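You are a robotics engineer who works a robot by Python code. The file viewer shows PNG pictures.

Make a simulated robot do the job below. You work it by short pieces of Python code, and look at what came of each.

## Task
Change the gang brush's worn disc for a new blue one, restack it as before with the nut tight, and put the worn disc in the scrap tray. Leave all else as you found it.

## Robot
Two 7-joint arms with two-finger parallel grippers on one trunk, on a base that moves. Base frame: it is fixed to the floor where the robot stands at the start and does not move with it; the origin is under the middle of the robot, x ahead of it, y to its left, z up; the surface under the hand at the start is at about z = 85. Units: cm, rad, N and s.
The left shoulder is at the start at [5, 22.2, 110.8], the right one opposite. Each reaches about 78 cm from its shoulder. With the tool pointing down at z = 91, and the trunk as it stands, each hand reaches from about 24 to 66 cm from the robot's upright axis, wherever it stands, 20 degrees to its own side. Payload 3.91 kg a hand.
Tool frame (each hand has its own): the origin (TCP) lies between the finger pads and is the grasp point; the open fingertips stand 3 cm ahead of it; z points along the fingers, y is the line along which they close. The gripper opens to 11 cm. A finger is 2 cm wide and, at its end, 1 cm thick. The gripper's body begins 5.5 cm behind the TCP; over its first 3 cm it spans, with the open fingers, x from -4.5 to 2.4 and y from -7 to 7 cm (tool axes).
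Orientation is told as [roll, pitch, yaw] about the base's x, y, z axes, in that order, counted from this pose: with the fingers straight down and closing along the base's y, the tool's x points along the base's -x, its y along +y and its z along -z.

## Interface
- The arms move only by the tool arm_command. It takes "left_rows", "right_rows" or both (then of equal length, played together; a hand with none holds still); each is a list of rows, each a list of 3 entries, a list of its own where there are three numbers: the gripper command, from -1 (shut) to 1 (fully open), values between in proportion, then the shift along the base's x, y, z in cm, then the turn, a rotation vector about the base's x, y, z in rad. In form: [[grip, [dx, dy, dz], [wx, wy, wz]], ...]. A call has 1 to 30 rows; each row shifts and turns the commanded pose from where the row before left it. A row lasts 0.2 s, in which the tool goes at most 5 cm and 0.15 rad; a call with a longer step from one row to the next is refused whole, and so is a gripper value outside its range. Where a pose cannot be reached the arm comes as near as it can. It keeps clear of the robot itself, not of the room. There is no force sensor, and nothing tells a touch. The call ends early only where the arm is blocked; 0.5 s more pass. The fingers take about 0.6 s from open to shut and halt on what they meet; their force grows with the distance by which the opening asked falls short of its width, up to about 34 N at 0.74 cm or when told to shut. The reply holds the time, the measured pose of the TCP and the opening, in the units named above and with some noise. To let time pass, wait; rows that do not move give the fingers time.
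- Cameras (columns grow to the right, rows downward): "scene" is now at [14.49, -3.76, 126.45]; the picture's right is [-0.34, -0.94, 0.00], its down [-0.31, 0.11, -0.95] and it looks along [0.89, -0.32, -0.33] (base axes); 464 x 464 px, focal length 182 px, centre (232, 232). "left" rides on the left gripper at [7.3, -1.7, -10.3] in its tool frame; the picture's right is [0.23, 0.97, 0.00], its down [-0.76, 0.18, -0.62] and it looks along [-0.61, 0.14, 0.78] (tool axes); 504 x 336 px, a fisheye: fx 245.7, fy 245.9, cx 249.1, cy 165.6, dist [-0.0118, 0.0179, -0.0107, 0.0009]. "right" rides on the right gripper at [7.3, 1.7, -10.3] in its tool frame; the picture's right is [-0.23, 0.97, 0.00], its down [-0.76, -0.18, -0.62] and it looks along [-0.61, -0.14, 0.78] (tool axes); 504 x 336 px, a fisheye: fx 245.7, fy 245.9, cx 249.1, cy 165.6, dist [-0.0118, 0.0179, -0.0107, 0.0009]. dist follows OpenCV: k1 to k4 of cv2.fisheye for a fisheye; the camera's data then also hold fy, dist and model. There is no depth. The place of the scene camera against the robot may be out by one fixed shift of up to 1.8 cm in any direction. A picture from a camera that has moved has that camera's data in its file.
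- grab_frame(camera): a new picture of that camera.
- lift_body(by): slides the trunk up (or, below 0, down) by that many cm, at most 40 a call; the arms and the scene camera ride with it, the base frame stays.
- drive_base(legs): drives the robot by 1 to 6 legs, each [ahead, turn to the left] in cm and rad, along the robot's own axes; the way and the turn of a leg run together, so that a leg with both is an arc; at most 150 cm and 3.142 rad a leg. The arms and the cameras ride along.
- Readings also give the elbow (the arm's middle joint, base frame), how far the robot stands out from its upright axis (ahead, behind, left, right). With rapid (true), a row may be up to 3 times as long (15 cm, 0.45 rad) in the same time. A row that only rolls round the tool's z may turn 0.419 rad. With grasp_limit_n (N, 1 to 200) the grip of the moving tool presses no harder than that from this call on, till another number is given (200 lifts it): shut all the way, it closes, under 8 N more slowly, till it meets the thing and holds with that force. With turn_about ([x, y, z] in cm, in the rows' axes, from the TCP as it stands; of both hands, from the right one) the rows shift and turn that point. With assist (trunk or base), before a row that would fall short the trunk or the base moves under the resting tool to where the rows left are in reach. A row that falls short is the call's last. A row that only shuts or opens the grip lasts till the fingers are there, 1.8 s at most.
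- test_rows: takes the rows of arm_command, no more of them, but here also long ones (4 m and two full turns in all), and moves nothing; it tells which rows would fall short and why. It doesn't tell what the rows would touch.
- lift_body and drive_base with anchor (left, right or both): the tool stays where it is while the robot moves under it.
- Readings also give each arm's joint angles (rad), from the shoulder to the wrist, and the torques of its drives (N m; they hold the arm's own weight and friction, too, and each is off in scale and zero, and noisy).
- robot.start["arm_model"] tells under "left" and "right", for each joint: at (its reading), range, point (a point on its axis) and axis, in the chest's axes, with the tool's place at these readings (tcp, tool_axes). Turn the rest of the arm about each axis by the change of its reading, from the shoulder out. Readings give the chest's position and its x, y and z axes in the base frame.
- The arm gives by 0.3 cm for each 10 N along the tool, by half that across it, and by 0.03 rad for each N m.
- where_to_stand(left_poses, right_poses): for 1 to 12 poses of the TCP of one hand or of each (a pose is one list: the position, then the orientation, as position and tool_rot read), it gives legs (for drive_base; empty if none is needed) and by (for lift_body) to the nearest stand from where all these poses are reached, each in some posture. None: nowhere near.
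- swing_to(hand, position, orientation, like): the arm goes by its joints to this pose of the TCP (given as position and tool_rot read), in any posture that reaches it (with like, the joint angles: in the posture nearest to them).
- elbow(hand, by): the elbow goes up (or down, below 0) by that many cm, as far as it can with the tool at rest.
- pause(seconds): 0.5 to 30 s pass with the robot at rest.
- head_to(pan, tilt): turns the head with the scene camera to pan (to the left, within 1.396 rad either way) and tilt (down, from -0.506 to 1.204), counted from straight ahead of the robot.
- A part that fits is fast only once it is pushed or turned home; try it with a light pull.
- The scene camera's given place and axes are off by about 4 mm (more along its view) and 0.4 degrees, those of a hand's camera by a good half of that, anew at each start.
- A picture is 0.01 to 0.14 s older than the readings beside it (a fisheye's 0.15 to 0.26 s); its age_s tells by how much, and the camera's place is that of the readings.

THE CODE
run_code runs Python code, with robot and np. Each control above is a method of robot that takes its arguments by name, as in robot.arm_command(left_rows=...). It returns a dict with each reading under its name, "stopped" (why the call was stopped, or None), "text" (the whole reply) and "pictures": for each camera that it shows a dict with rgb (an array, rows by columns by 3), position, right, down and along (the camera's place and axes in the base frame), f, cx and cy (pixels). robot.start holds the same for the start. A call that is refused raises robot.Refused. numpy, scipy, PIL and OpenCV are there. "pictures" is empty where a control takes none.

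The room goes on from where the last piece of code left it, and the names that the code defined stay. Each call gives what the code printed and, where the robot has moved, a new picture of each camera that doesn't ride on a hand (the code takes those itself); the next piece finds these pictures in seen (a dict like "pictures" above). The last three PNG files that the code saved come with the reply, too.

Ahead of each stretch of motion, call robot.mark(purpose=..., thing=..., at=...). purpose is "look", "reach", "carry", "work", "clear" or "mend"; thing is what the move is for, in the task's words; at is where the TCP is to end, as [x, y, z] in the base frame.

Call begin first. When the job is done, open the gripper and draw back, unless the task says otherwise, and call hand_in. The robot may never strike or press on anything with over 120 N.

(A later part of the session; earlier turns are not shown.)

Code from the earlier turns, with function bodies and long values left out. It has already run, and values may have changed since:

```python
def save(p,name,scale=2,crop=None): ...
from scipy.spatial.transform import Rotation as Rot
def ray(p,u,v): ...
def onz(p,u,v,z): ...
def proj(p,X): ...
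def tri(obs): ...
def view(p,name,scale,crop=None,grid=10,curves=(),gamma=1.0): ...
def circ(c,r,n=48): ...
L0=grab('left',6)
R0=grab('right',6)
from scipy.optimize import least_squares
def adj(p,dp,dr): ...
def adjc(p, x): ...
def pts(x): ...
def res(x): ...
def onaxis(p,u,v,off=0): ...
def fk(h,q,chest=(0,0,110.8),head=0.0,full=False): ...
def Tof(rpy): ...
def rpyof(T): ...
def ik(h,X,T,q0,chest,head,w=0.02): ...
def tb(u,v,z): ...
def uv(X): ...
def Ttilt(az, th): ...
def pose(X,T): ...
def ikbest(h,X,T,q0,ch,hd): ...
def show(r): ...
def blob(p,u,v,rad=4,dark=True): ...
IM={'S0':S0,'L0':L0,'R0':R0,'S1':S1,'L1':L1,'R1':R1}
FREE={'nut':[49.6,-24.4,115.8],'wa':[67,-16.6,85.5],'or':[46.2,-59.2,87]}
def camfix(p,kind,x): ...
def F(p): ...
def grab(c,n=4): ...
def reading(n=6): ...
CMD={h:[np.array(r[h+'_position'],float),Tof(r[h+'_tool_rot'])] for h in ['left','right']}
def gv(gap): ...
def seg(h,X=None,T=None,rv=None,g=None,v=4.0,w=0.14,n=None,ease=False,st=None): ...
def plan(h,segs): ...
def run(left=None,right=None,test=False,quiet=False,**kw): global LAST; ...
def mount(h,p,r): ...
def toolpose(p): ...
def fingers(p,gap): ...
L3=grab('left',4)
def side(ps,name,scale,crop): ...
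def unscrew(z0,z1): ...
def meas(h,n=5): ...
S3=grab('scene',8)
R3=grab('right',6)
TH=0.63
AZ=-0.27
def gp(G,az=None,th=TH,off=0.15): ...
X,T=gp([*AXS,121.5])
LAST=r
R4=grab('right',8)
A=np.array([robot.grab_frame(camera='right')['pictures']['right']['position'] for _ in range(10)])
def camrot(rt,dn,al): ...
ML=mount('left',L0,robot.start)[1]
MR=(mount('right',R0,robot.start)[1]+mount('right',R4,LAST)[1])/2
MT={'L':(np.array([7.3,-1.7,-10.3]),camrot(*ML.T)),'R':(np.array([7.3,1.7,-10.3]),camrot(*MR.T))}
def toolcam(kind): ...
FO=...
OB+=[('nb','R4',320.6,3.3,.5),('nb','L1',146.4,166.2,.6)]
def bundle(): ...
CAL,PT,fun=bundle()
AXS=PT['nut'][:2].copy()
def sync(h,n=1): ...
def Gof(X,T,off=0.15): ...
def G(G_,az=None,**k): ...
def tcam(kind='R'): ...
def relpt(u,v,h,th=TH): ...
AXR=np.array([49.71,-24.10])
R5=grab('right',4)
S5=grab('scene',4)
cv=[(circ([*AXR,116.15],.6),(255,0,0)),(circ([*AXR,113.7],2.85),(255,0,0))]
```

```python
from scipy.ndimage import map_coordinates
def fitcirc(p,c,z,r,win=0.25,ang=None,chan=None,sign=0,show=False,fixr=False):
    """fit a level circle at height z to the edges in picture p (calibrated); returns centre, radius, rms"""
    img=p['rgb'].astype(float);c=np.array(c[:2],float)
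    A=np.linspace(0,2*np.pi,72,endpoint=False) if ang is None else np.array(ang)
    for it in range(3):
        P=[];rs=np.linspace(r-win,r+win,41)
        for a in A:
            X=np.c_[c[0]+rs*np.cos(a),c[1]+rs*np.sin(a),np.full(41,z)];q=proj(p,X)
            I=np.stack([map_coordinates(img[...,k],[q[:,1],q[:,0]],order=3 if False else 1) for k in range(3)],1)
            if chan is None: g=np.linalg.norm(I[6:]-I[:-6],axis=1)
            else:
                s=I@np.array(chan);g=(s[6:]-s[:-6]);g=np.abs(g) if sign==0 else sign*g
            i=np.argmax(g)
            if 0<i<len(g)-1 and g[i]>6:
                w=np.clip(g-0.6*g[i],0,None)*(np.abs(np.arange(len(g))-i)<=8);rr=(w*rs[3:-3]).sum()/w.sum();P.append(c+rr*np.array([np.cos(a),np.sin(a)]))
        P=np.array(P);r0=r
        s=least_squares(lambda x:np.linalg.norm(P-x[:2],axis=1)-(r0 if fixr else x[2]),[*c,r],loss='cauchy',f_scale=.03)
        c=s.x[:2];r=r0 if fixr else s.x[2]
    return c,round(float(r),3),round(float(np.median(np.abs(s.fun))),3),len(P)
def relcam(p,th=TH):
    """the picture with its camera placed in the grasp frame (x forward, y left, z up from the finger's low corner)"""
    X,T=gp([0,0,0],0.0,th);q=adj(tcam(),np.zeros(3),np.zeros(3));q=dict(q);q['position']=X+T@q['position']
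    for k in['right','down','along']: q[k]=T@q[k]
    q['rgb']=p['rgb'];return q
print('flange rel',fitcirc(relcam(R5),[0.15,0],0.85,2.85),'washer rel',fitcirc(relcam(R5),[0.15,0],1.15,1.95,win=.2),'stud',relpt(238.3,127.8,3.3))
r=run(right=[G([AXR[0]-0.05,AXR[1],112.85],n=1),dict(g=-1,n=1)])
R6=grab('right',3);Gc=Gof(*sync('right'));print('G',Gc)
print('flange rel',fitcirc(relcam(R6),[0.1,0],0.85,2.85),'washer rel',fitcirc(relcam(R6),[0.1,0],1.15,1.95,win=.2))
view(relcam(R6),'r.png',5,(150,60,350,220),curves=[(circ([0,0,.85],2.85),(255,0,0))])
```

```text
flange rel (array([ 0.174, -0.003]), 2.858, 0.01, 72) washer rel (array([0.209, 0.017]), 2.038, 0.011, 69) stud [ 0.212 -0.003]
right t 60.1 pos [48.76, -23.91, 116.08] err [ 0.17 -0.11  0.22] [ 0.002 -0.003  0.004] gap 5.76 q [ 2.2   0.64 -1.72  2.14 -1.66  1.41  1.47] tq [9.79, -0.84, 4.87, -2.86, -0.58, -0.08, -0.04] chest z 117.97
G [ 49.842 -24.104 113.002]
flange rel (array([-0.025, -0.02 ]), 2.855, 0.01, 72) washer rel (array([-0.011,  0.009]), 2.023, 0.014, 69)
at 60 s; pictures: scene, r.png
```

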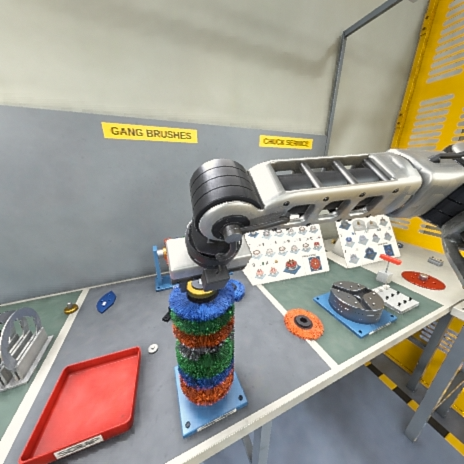

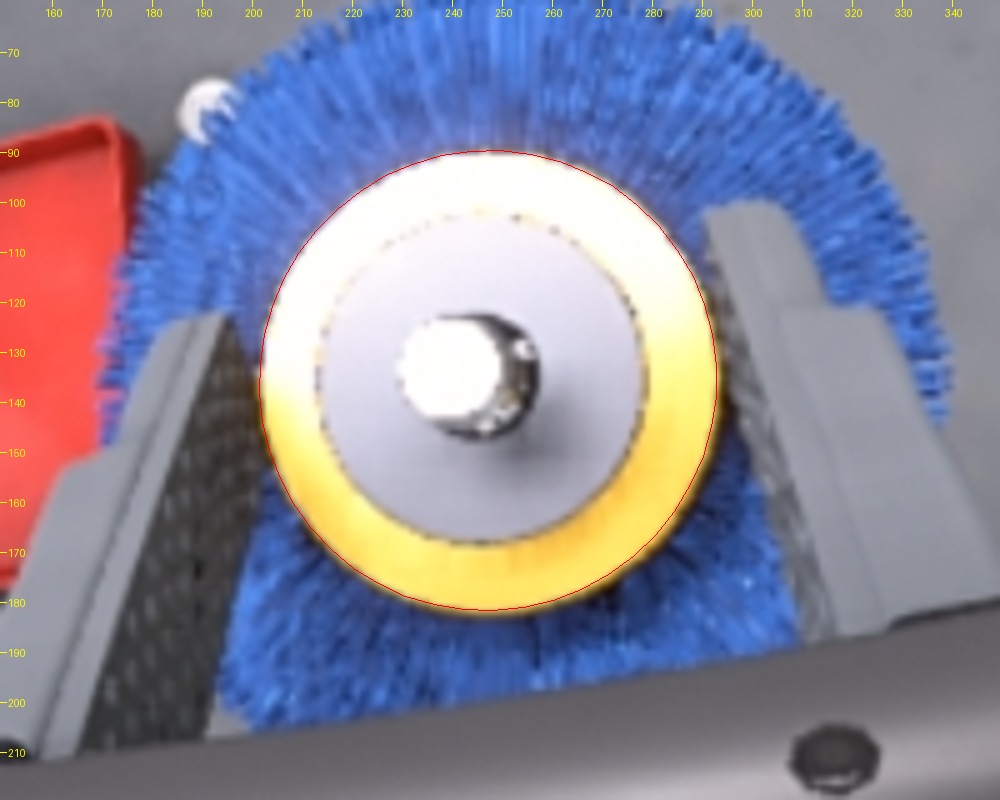

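```python
CMD['right']=list(gp([49.72,-24.12,112.92]))
SP={'flange':tb(-3.0,-27.3,0)[:2],'blue':tb(18.3,-28.8,0)[:2],'green':tb(11.2,-17.3,0)[:2],'orange':tb(-1.8,-17.0,0)[:2]}
def over(h,z,v=-14): return tb(0,v,z)
segs=[G([49.72,-24.12,117.6],v=1.6),G(tb(-1,-13,117.0),v=4),G([*tb(-2.5,-24,0)[:2],104],v=4.8),G([*SP['flange'],87.2],v=4.6,ease=True)]
t=run(right=segs,test=True)
if 'every row' in t['text']:
    robot.mark(purpose='carry',thing='flange and washer',at=list(map(float,gp([*SP['flange'],85.3])[0])))
    r=run(right=segs)
    R7=grab('right',3);S7=grab('scene',6)
    print('flange rel',fitcirc(relcam(R7),[0.0,0],0.85,2.85),'washer rel',fitcirc(relcam(R7),[0.0,0],1.15,2.02,win=.25))
    view(relcam(R7),'r.png',3.5,(100,0,400,220),curves=[(circ([0,0,.85],2.85),(255,0,0))]);view(F(S7),'s.png',14,(165,255,240,325),grid=5,gamma=.7)
```

```text
16 rows: every row is in reach
right t 63.9 pos [38.74, -49.82, 90.29] err [ 0.13 -0.14  0.08] [0.001 0.001 0.002] gap 5.76 q [ 1.6   1.57 -2.07  2.15 -2.36  0.71  0.9 ] tq [6.99, -0.29, 6.3, 1.81, -0.29, -0.46, -0.12] chest z 117.98
flange rel (array([-0.02 , -0.022]), 2.853, 0.012, 72) washer rel (array([-0.246, -0.026]), 1.998, 0.019, 67)
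at 64 s; pictures: scene, r.png, s.png
```

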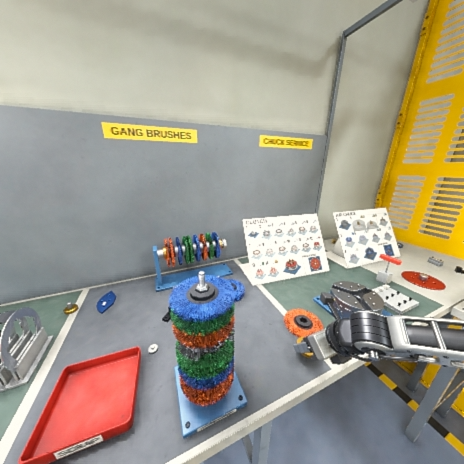

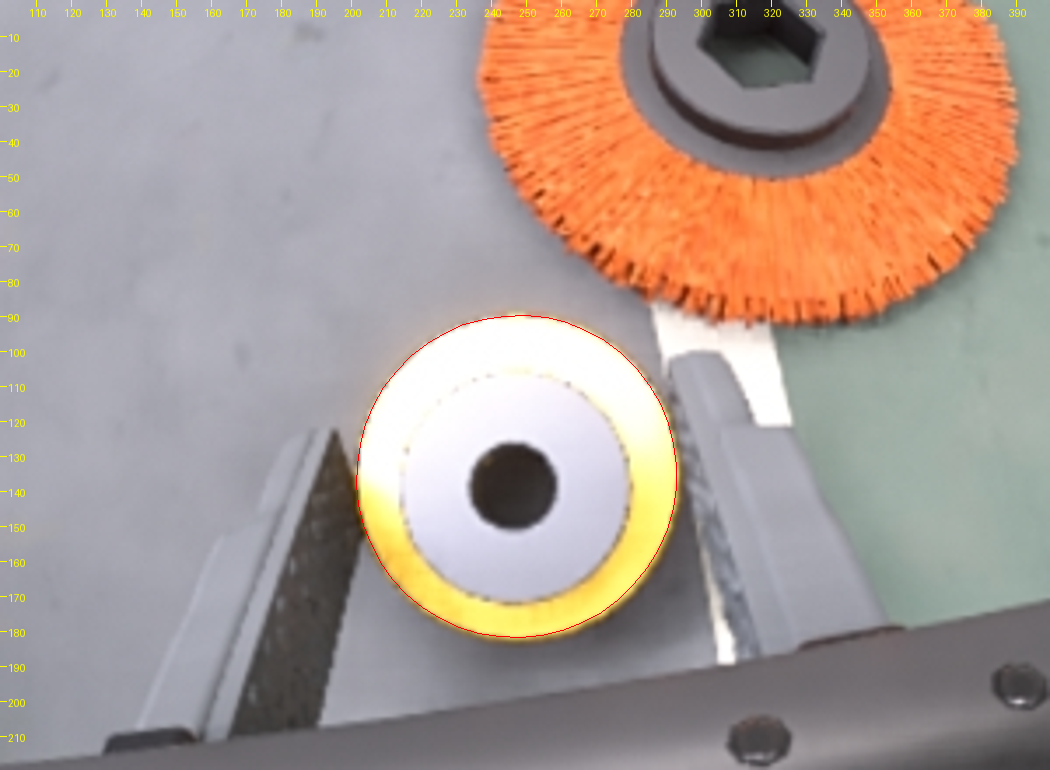

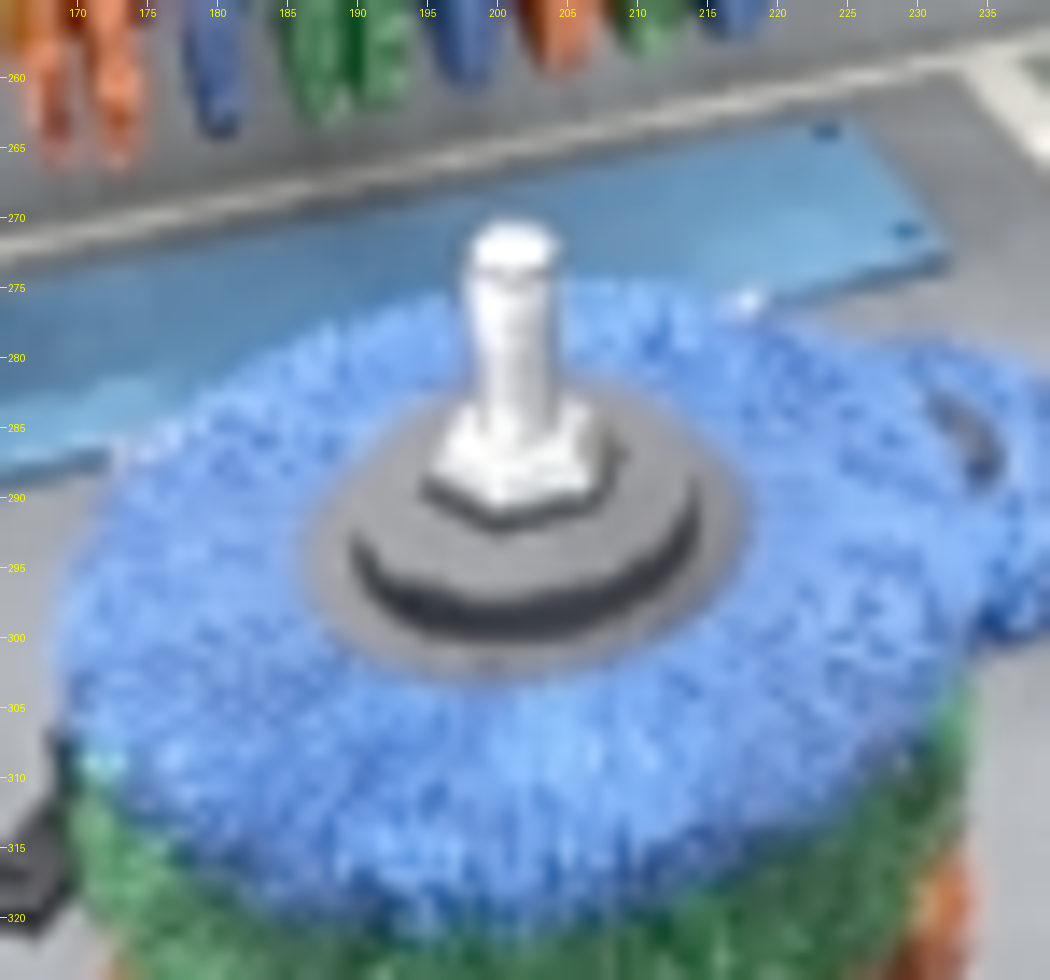

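```python
def force(r,h='right'):
    q=np.array(r[h+'_joint angles']);return np.array(r[h+'_joint torques'])
r=run(right=[G([*SP['flange'],85.15],v=.9,ease=True)])
R8=grab('right',3);print('G',Gof(*meas('right',1)),Gof(np.array(r['right_position']),Tof(r['right_tool_rot'])))
print('flange rel',fitcirc(relcam(R8),[0.0,0],0.85,2.85))
view(relcam(R8),'r.png',3.5,(100,0,400,220),curves=[(circ([0,0,.85],2.85),(255,0,0))])
```

```text
right t 65.0 pos [38.67, -49.77, 88.28] err [ 0.06 -0.09  0.12] [0.001 0.001 0.002] gap 5.76 q [ 1.55  1.53 -2.09  2.12 -2.46  0.66  0.99] tq [6.42, -0.01, 6.19, 1.0, -0.29, -0.49, -0.12] chest z 117.98
G [ 39.786 -49.986  85.154] [ 39.738 -50.06   85.266]
flange rel (array([-0.022, -0.021]), 2.853, 0.01, 72)
at 65 s; pictures: scene, r.png
```

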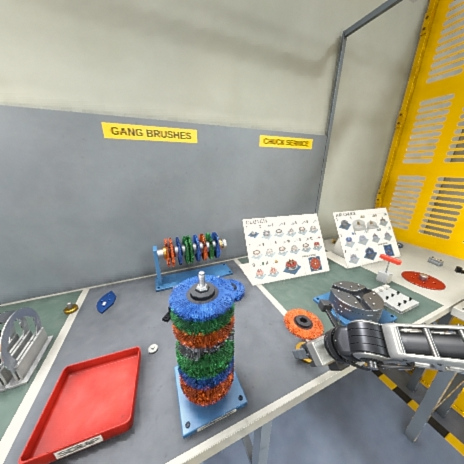

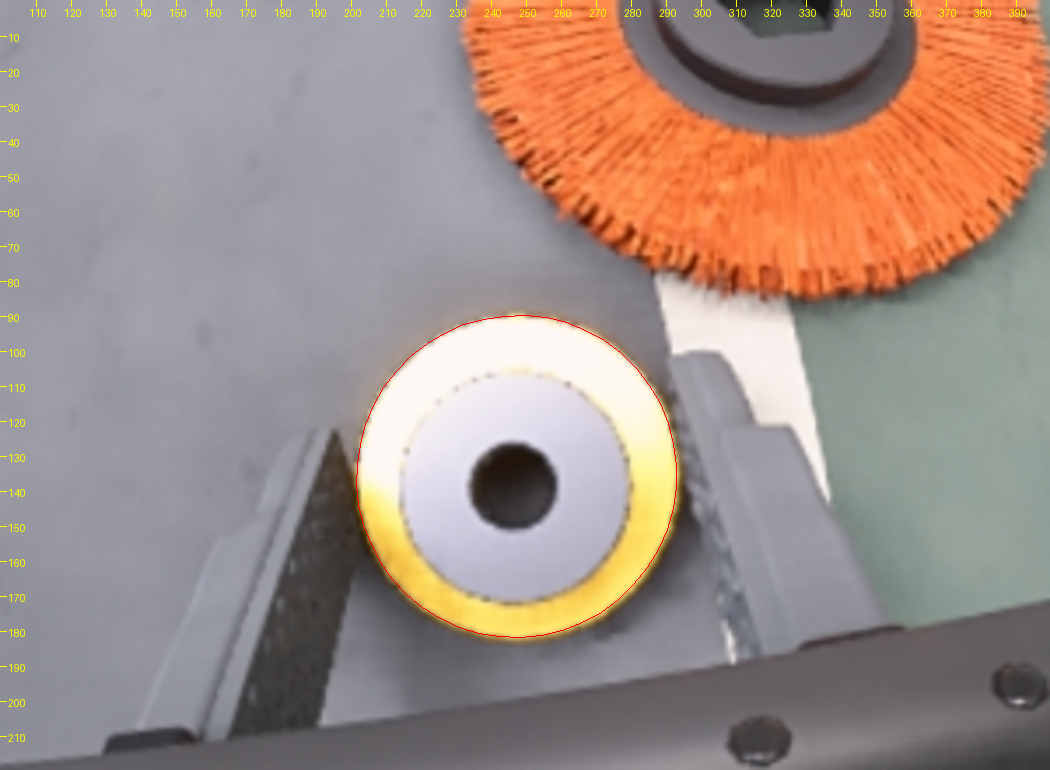

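```python
robot.mark(purpose='clear',thing='flange and washer',at=list(map(float,gp([*SP['flange'],92])[0])))
r=run(right=[dict(g=gv(7.4),n=1)])
R9=grab('right',3);print('G',Gof(*meas('right',1)),Gof(np.array(r['right_position']),Tof(r['right_tool_rot'])))
print('flange rel',fitcirc(relcam(R9),[0.0,0],0.85,2.85),'washer rel',fitcirc(relcam(R9),[-0.24,0],1.15,2.0,win=.2))
view(relcam(R9),'r.png',3.5,(100,0,400,220),curves=[(circ([0,0,.85],2.85),(255,0,0))])
cv=[(circ([*AXR,112.65],2.2),(255,0,0)),(circ([*AXR,112.0],2.2),(0,255,0)),(circ([*AXR,112.0],2.9),(0,255,0)),(circ([*AXR,116.15],.55),(255,0,0))]
view(F(S7),'s.png',20,(178,265,225,308),grid=5,gamma=.7,curves=cv)
```

```text
right t 65.6 pos [38.72, -49.77, 88.3] err [ 0.11 -0.09  0.14] [0.001 0.001 0.002] gap 7.45 q [ 1.55  1.53 -2.09  2.12 -2.46  0.66  0.99] tq [5.51, 0.6, 5.06, 1.17, -0.29, -0.29, -0.09] chest z 117.99
G [ 39.832 -49.987  85.175] [ 39.788 -50.06   85.286]
flange rel (array([-0.078, -0.068]), 2.828, 0.011, 72) washer rel (array([-0.314, -0.066]), 1.999, 0.015, 71)
at 66 s; pictures: scene, r.png, s.png
```

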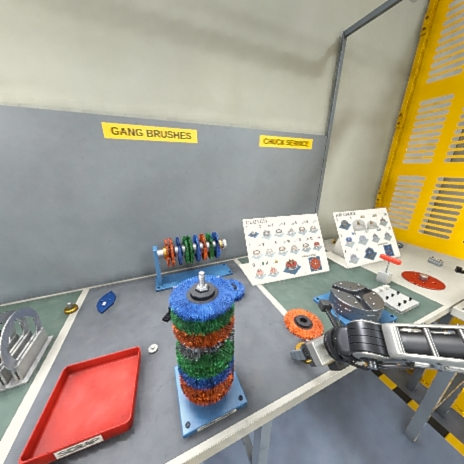

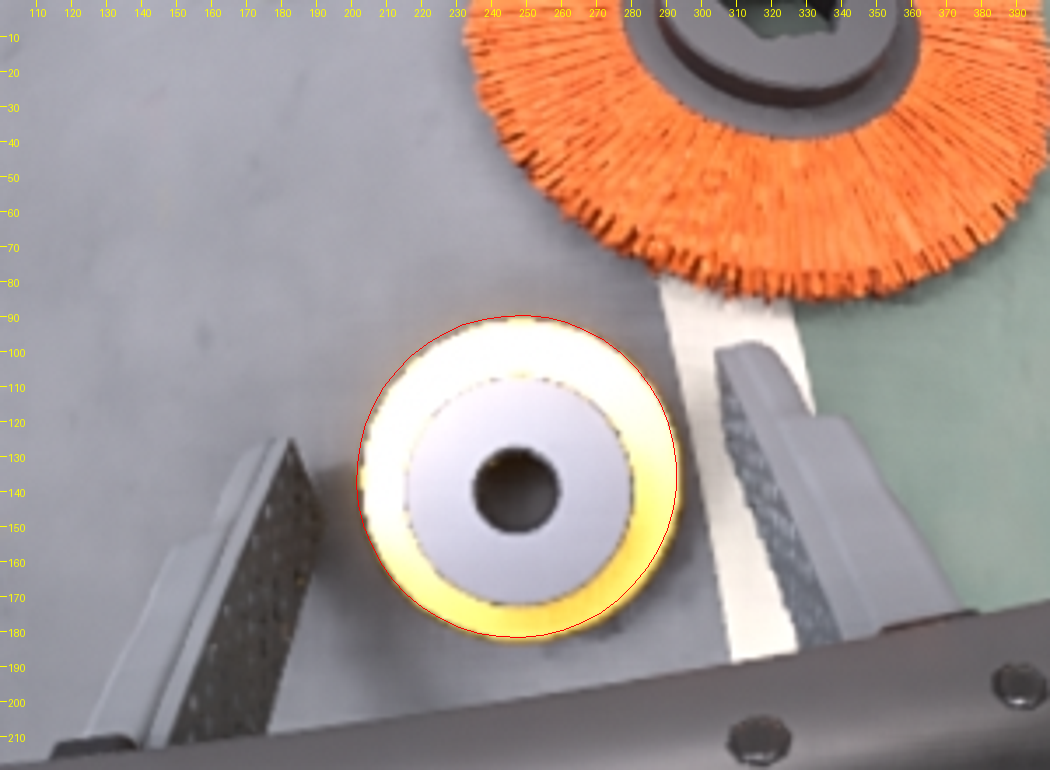

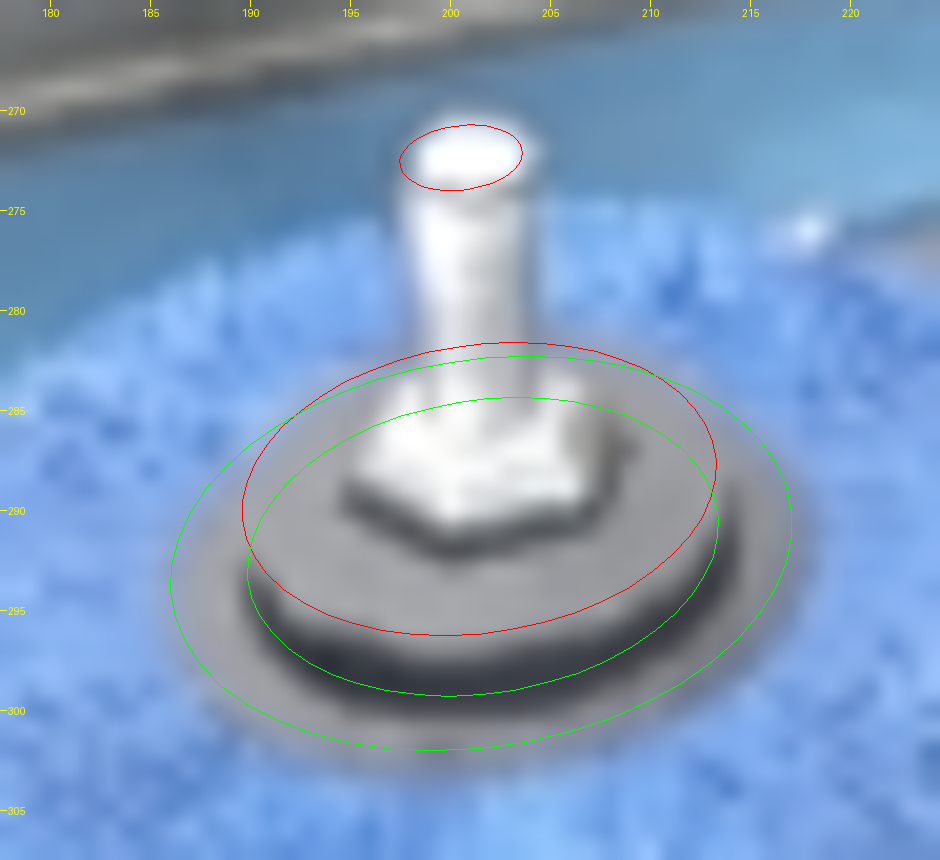

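```python
ZT=84.92
robot.mark(purpose='reach',thing='top blue disc',at=list(map(float,gp([*AXR,111.85])[0])))
segs=[G([*SP['flange'],88.5],v=3.5),G([*tb(-2.5,-22,0)[:2],104],v=4.8,g=gv(5.5)),G([*tb(-1,-12,0)[:2],116.5],v=4.8),G([*tb(0,-3,0)[:2],118],v=4.5),G([*AXR,117.5],v=3),G([*AXR,113.6],v=2.2,ease=True)]
r=run(right=segs)
R10=grab('right',3)
def Gnow(r=None):
    r=r or LAST
    return (Gof(*meas('right',1))+Gof(np.array(r['right_position']),Tof(r['right_tool_rot'])))/2
print('G',Gnow())
h=112.5-113.6
print('hub',fitcirc(relcam(R10),[0,0],h,2.25,win=.3),'plate',fitcirc(relcam(R10),[0,0],h-.7,2.95,win=.3,chan=[-1,0,1],sign=1),'stud',fitcirc(relcam(R10),[0,0],2.55,.52,win=.25))
view(relcam(R10),'r.png',8,(185,75,315,200),curves=[(circ([0,0,h],2.25),(255,0,0)),(circ([0,0,2.55],.52),(255,0,0))],gamma=.8)
```

```text
right t 69.5 pos [48.88, -23.83, 116.79] err [ 0.24 -0.03  0.18] [-0.001  0.001  0.001] gap 5.55 q [ 2.11  0.64 -1.61  2.13 -1.67  1.5   1.45] tq [9.74, -0.21, 5.25, -2.94, -0.5, -0.05, -0.11] chest z 117.77
G [ 49.948 -23.983 113.653]
hub (array([-0.08 , -0.107]), 2.367, 0.025, 72) plate (array([-0.101, -0.123]), 3.081, 0.004, 67) stud (array([-0.12 , -0.131]), 0.536, 0.013, 70)
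at 69 s; pictures: scene, r.png
```

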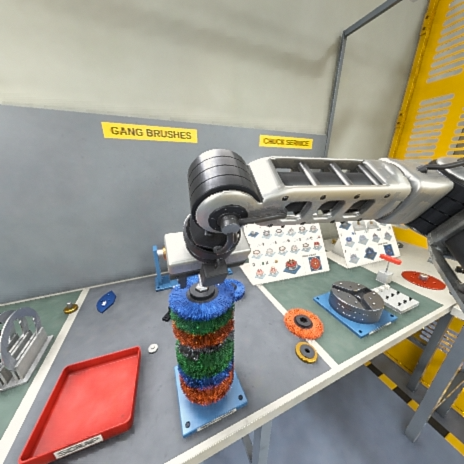

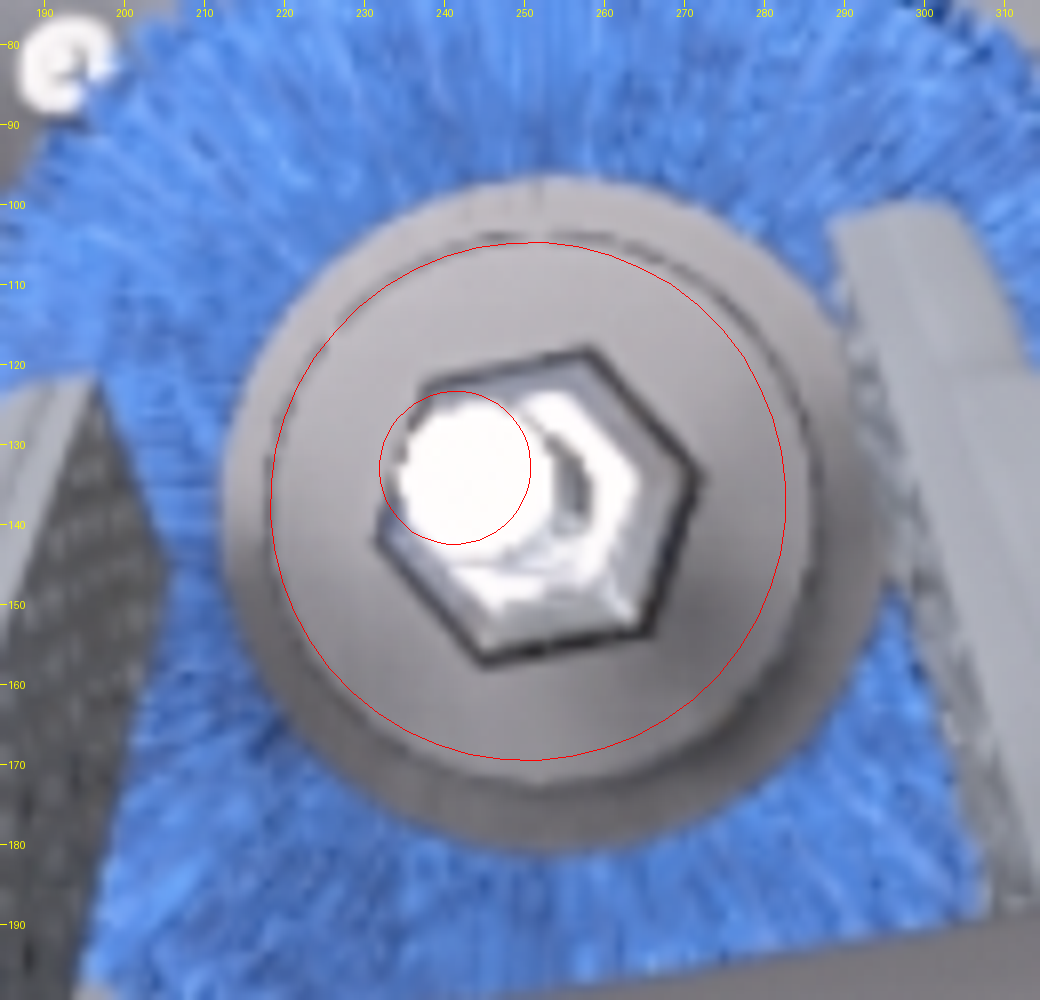

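```python
def hexang(pts):
    pts=np.array(pts);c=pts.mean(0);d=pts-c;z=(d[:,0]+1j*d[:,1]);return c,np.abs(z).mean(),np.angle(np.sum((z/np.abs(z))**6))/6
c,rr,a=hexang([relpt(u,v,-1.1) for u,v in [(272,134),(258.2,117.5),(237.3,122.3),(231.2,142),(245,158),(266.3,153.8)]])
print(c,rr,np.degrees(a));HEXW=a+AZ;print('hex corner azimuth in base',np.degrees(HEXW))
def fl(az=None):
    az=AZ if az is None else az
    return np.array([[np.cos(az),-np.sin(az)],[np.sin(az),np.cos(az)]])
def Gc(): return Gof(*CMD['right'])
AXC=Gc()[:2]+fl()@[-0.11,-0.125];print('axis in command terms',AXC)
r=run(right=[G([*AXC,111.78],v=1.0,ease=True)])
R11=grab('right',3);print('G',Gnow())
print('hub',fitcirc(relcam(R11),[0,0],.62,2.35,win=.2),'plate',fitcirc(relcam(R11),[0,0],-.05,3.08,win=.3,chan=[-1,0,1],sign=1),'stud',fitcirc(relcam(R11),[0,0],4.3,.53,win=.2))
r=run(right=[dict(g=-1,n=1)])
R12=grab('right',3);print('G',Gnow())
print('hub',fitcirc(relcam(R12),[0,0],.62,2.35,win=.2),'plate',fitcirc(relcam(R12),[0,0],-.05,3.08,win=.3,chan=[-1,0,1],sign=1),'stud',fitcirc(relcam(R12),[0,0],4.3,.53,win=.2))
view(relcam(R12),'r.png',7,(175,70,325,200),curves=[(circ([0,0,.62],2.35),(255,0,0)),(circ([0,0,4.3],.53),(255,0,0))],gamma=.8)
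```

```text
[-0.082 -0.096] 1.4668383676643575 -28.72720550753029
hex corner azimuth in base -44.19706597606252
axis in command terms [ 49.571 -24.191]
right t 70.5 pos [48.76, -23.95, 115.05] err [ 0.26 -0.05  0.26] [-0.002 -0.004  0.002] gap 5.55 q [ 2.08  0.64 -1.63  2.16 -1.72  1.49  1.48] tq [9.13, -0.2, 3.97, -1.57, -0.14, -0.05, -0.02] chest z 117.78
G [ 49.805 -24.199 111.968]
hub (array([0.025, 0.072]), 2.367, 0.025, 72) plate (array([0.007, 0.045]), 3.077, 0.007, 61) stud (array([-0.017,  0.029]), 0.52, 0.013, 70)
right t 71.4 pos [48.77, -23.94, 115.05] err [ 0.27 -0.04  0.26] [ 0.    -0.005  0.001] gap 4.74 q [ 2.08  0.65 -1.63  2.17 -1.73  1.48  1.49] tq [8.38, -0.78, 4.14, -2.11, -0.01, -0.09, -0.05] chest z 117.76
G [ 49.846 -24.163 112.008]
hub (array([0.026, 0.001]), 2.359, 0.016, 72) plate (array([ 0.017, -0.026]), 3.074, 0.006, 50) stud (array([0.024, 0.014]), 0.526, 0.01, 72)
at 71 s; pictures: scene, r.png
```

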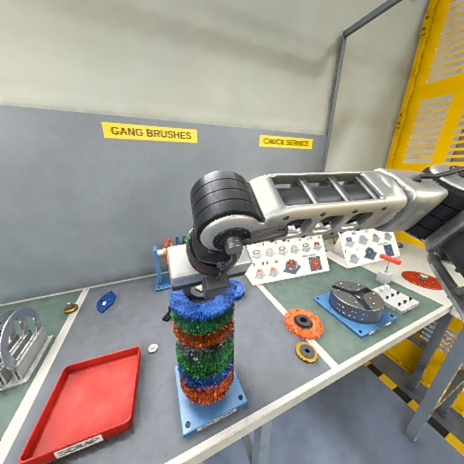

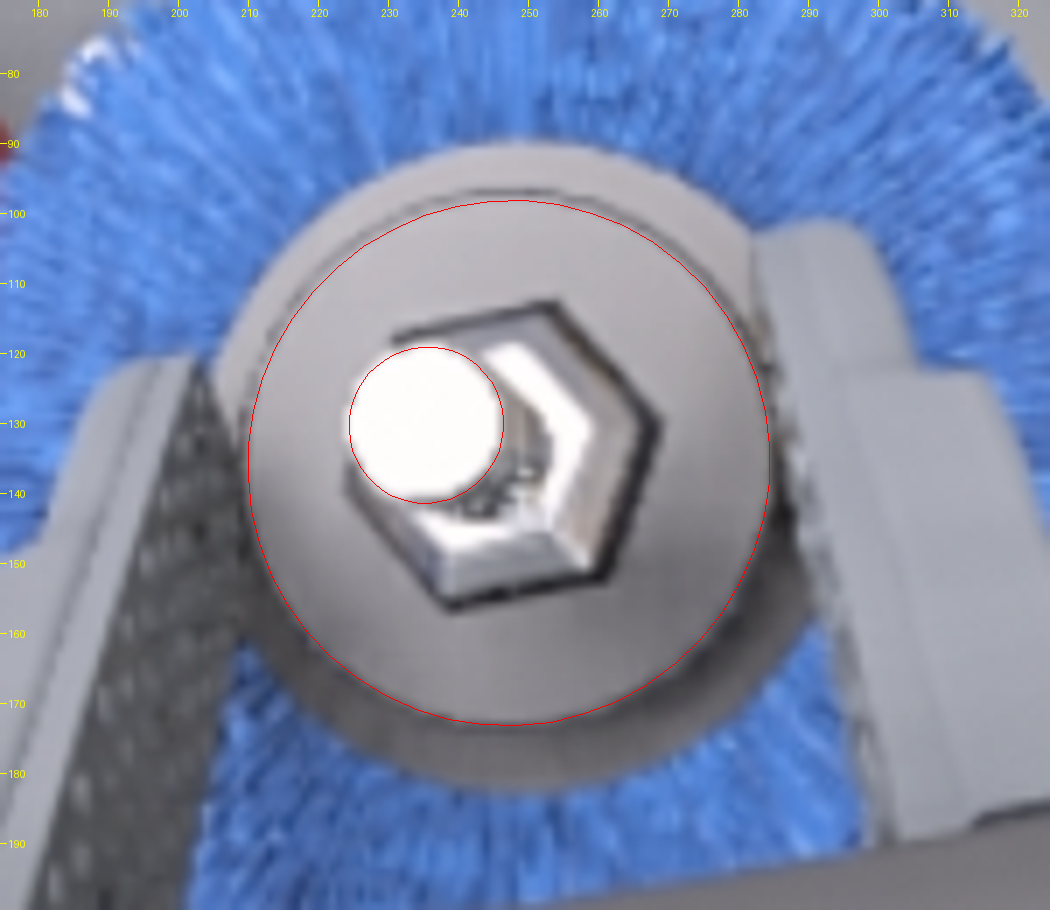

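```python
robot.mark(purpose='carry',thing='top blue disc',at=list(map(float,gp([*SP['blue'],86.3])[0])))
r=run(right=[G([*AXC,113.0],v=.6),G([*AXC,118.7],v=1.5)])
R13=grab('right',3);S13=grab('scene',6);print('G',Gnow())
print('hub',fitcirc(relcam(R13),[0,0],.62,2.35,win=.2),'plate',fitcirc(relcam(R13),[0,0],0,3.07,win=.3,chan=[-1,0,1],sign=1))
view(relcam(R13),'r.png',7,(175,70,325,200),curves=[(circ([0,0,.62],2.35),(255,0,0)),(circ([0,0,116.1-118.7],.53),(255,0,0))],gamma=.8)
view(F(S13),'s.png',9,(150,220,260,330),grid=5,gamma=.7)
```

```text
right t 73.3 pos [48.7, -23.93, 122.05] err [ 0.2  -0.03  0.34] [ 0.005 -0.001  0.001] gap 4.74 q [ 2.19  0.62 -1.54  2.03 -1.56  1.57  1.36] tq [10.5, -0.99, 5.09, -3.5, -0.63, -0.06, -0.12] chest z 117.94
G [ 49.658 -24.127 118.957]
hub (array([ 0.025, -0.004]), 2.363, 0.017, 72) plate (array([ 0.011, -0.03 ]), 3.063, 0.005, 50)
at 73 s; pictures: scene, r.png, s.png
```

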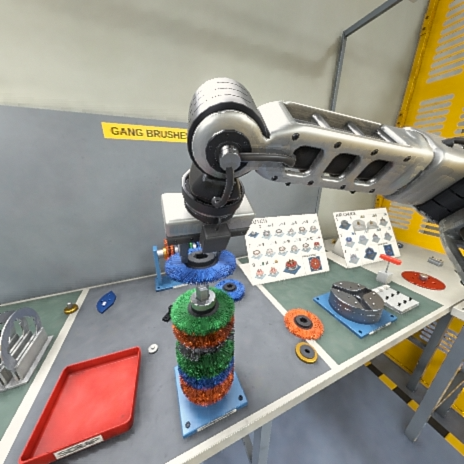

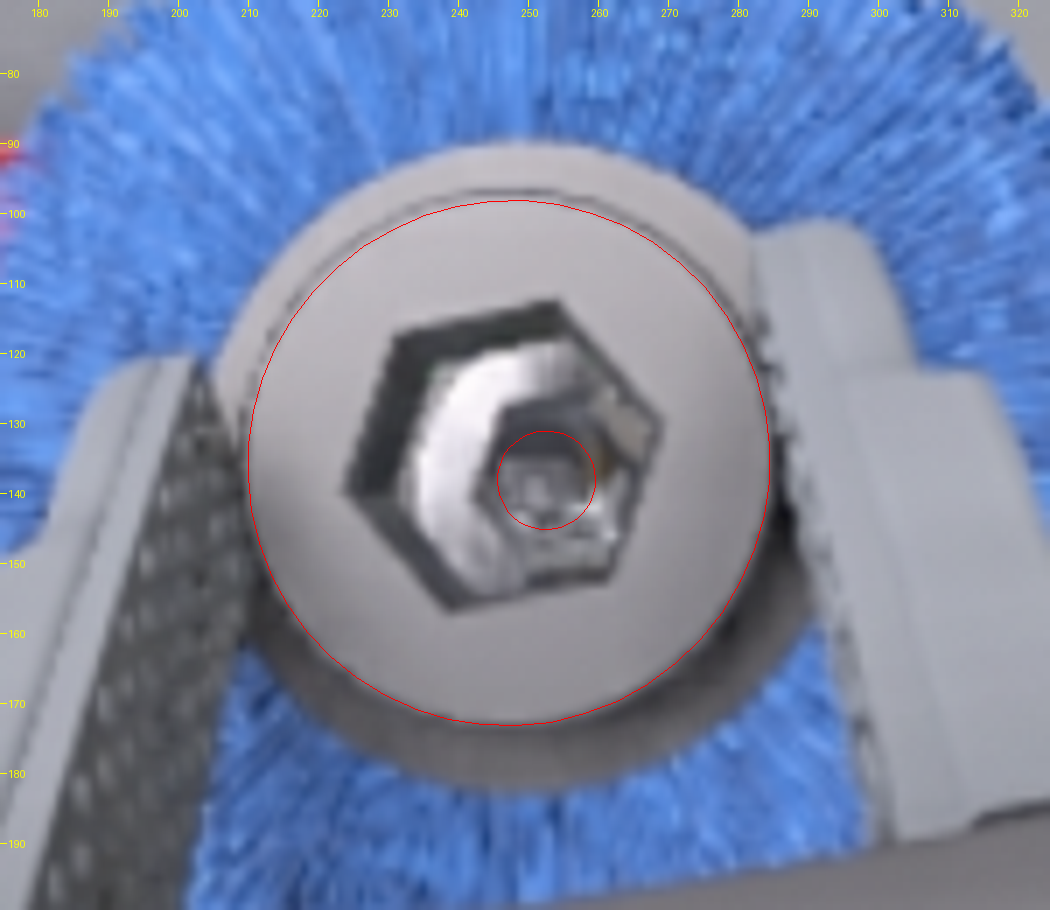

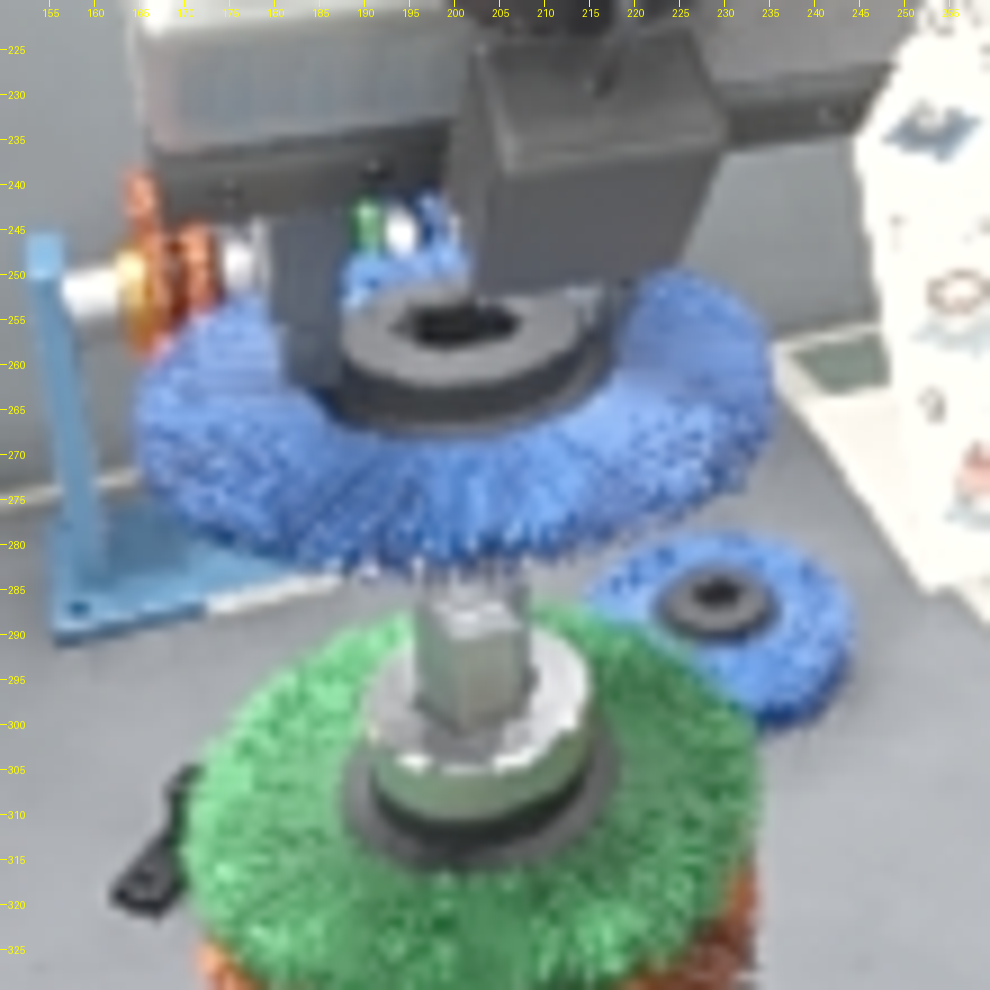

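```python
segs=[G([*tb(4,-12,0)[:2],118.2],v=4),G([*tb(11,-22,0)[:2],107],v=4.6),G([*SP['blue'],91],v=4.6),G([*SP['blue'],86.9],v=2.5),G([*SP['blue'],85.9],v=.6)]
t=run(right=segs,test=True)
if 'every row' in t['text']:
    r=run(right=segs)
    R14=grab('right',3);print('G',Gnow())
    print('hub',fitcirc(relcam(R14),[0,0],.62,2.35,win=.2),'plate',fitcirc(relcam(R14),[0,0],0,3.07,win=.3,chan=[-1,0,1],sign=1))
    S14=grab('scene',6)
    view(relcam(R14),'r.png',2.5,grid=20)
    cv=[(circ([*AXR,110.8],2.25),(255,0,0)),(circ([*AXR,109.6],2.25),(255,0,0)),(circ([*AXR,108.95],2.4),(0,0,255)),(circ([*AXR,108.95],3.07),(0,0,255)),(circ([*AXR,116.15],.55),(255,0,0))]
    view(F(S14),'s.png',18,(178,265,228,322),grid=5,gamma=.7,curves=cv)
```

```text
17 rows: every row is in reach
right t 77.0 pos [59.0, -56.66, 88.92] err [ 0.2  -0.02  0.01] [-0.    -0.     0.001] gap 4.74 q [ 1.44  0.91 -1.83  1.24 -1.81  0.61  0.46] tq [13.44, 0.8, 6.03, -0.62, -0.22, -0.71, -0.05] chest z 117.67
G [ 60.022 -56.948  85.83 ]
hub (array([0.035, 0.004]), 2.353, 0.012, 72) plate (array([ 0.005, -0.025]), 3.065, 0.006, 49)
at 77 s; pictures: scene, r.png, s.png
```

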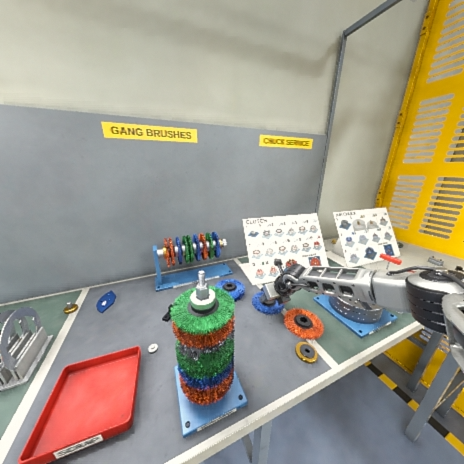

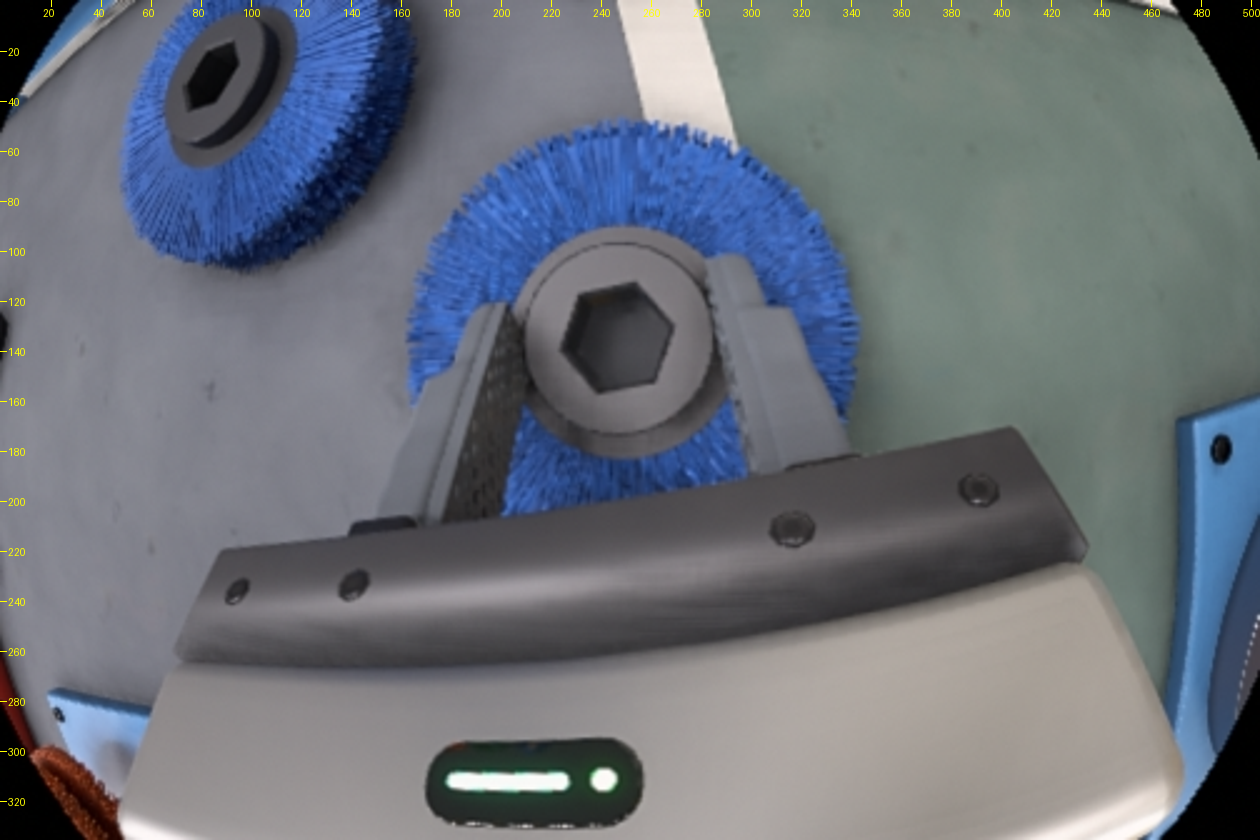

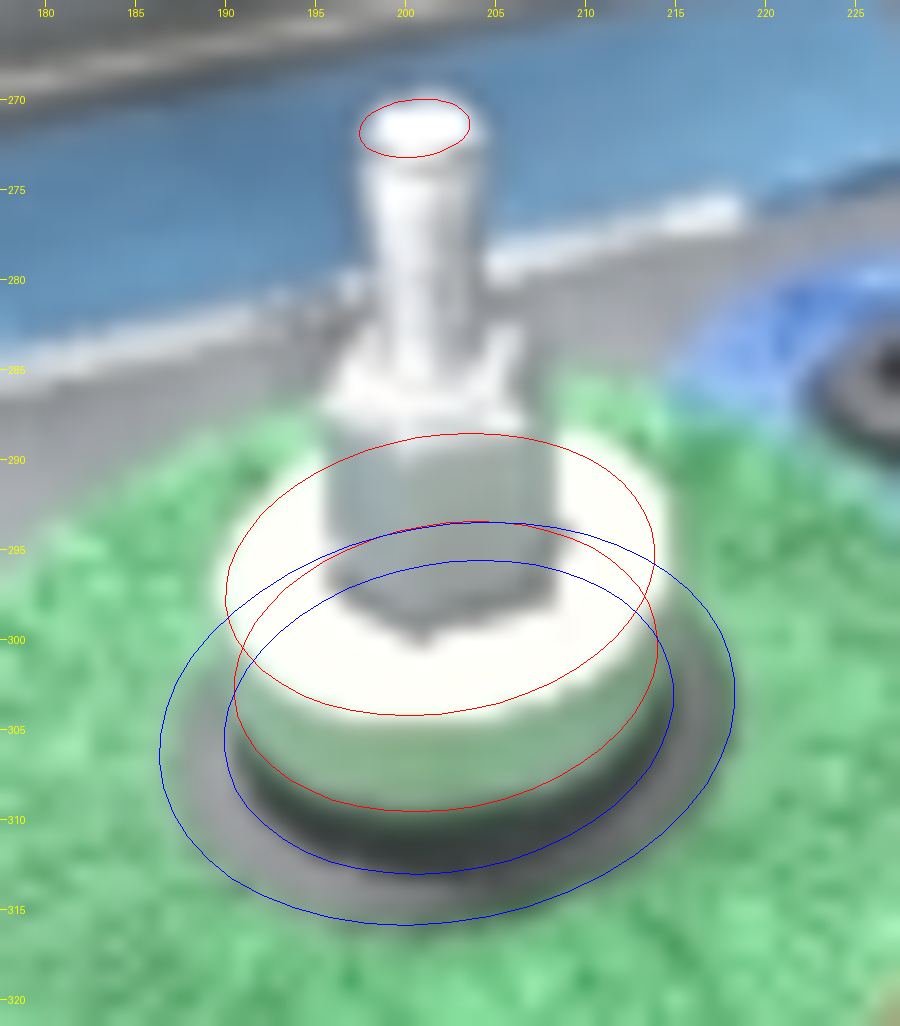

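```python
robot.mark(purpose='clear',thing='top blue disc',at=list(map(float,gp([*SP['blue'],90])[0])))
r=run(right=[dict(g=gv(5.7),n=1)])
R15=grab('right',3)
print('plate after release',fitcirc(relcam(R15),[0,0],0,3.07,win=.3,chan=[-1,0,1],sign=1))
PARK={'blue':Gc().copy()}
robot.mark(purpose='reach',thing='green disc with its spacer',at=list(map(float,gp([*AXC,108.9])[0])))
segs=[G([*SP['blue'],89],v=3.2),G([*tb(10,-20,0)[:2],106],v=4.8),G([*tb(3,-10,0)[:2],117],v=4.8),G([*tb(.5,-2.5,0)[:2],118],v=4.5),G([*AXC,117.3],v=3),G([*AXC,111.6],v=2.4,ease=True)]
r=run(right=segs)
R16=grab('right',3);g=Gnow();print('G',g)
h=108.98-111.75
print('spacer',fitcirc(relcam(R16),[0,0],h+1.85,2.35,win=.3),'plate',fitcirc(relcam(R16),[0,0],h,3.07,win=.3,chan=[-1,1,0],sign=1),'stud',fitcirc(relcam(R16),[0,0],4.45,.53,win=.25))
view(relcam(R16),'r.png',8,(185,75,315,200),curves=[(circ([0,0,h+1.85],2.35),(255,0,0)),(circ([0,0,4.45],.53),(255,0,0))],gamma=1.2)
view(F(R15),'r2.png',12,(55,0,125,70),grid=5,gamma=.6)
```

```text
right t 77.5 pos [59.01, -56.66, 88.92] err [ 0.21 -0.02  0.01] [-0.    -0.     0.001] gap 5.72 q [ 1.44  0.91 -1.83  1.24 -1.81  0.61  0.46] tq [13.07, 1.06, 5.73, -0.52, -0.12, -0.47, -0.08] chest z 117.67
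plate after release (array([-0.025, -0.027]), 3.052, 0.007, 65)
right t 81.2 pos [48.63, -23.91, 114.92] err [ 0.13 -0.01  0.31] [-0.    -0.     0.001] gap 5.72 q [ 2.08  0.64 -1.63  2.17 -1.73  1.49  1.49] tq [9.93, -0.07, 5.21, -2.15, -0.61, -0.09, -0.05] chest z 117.71
G [ 49.726 -24.072 111.75 ]
spacer (array([ 0.102, -0.051]), 2.34, 0.015, 72) plate (array([ 0.093, -0.07 ]), 2.998, 0.009, 71) stud (array([ 0.094, -0.095]), 0.507, 0.013, 48)
at 81 s; pictures: scene, r.png, r2.png
```

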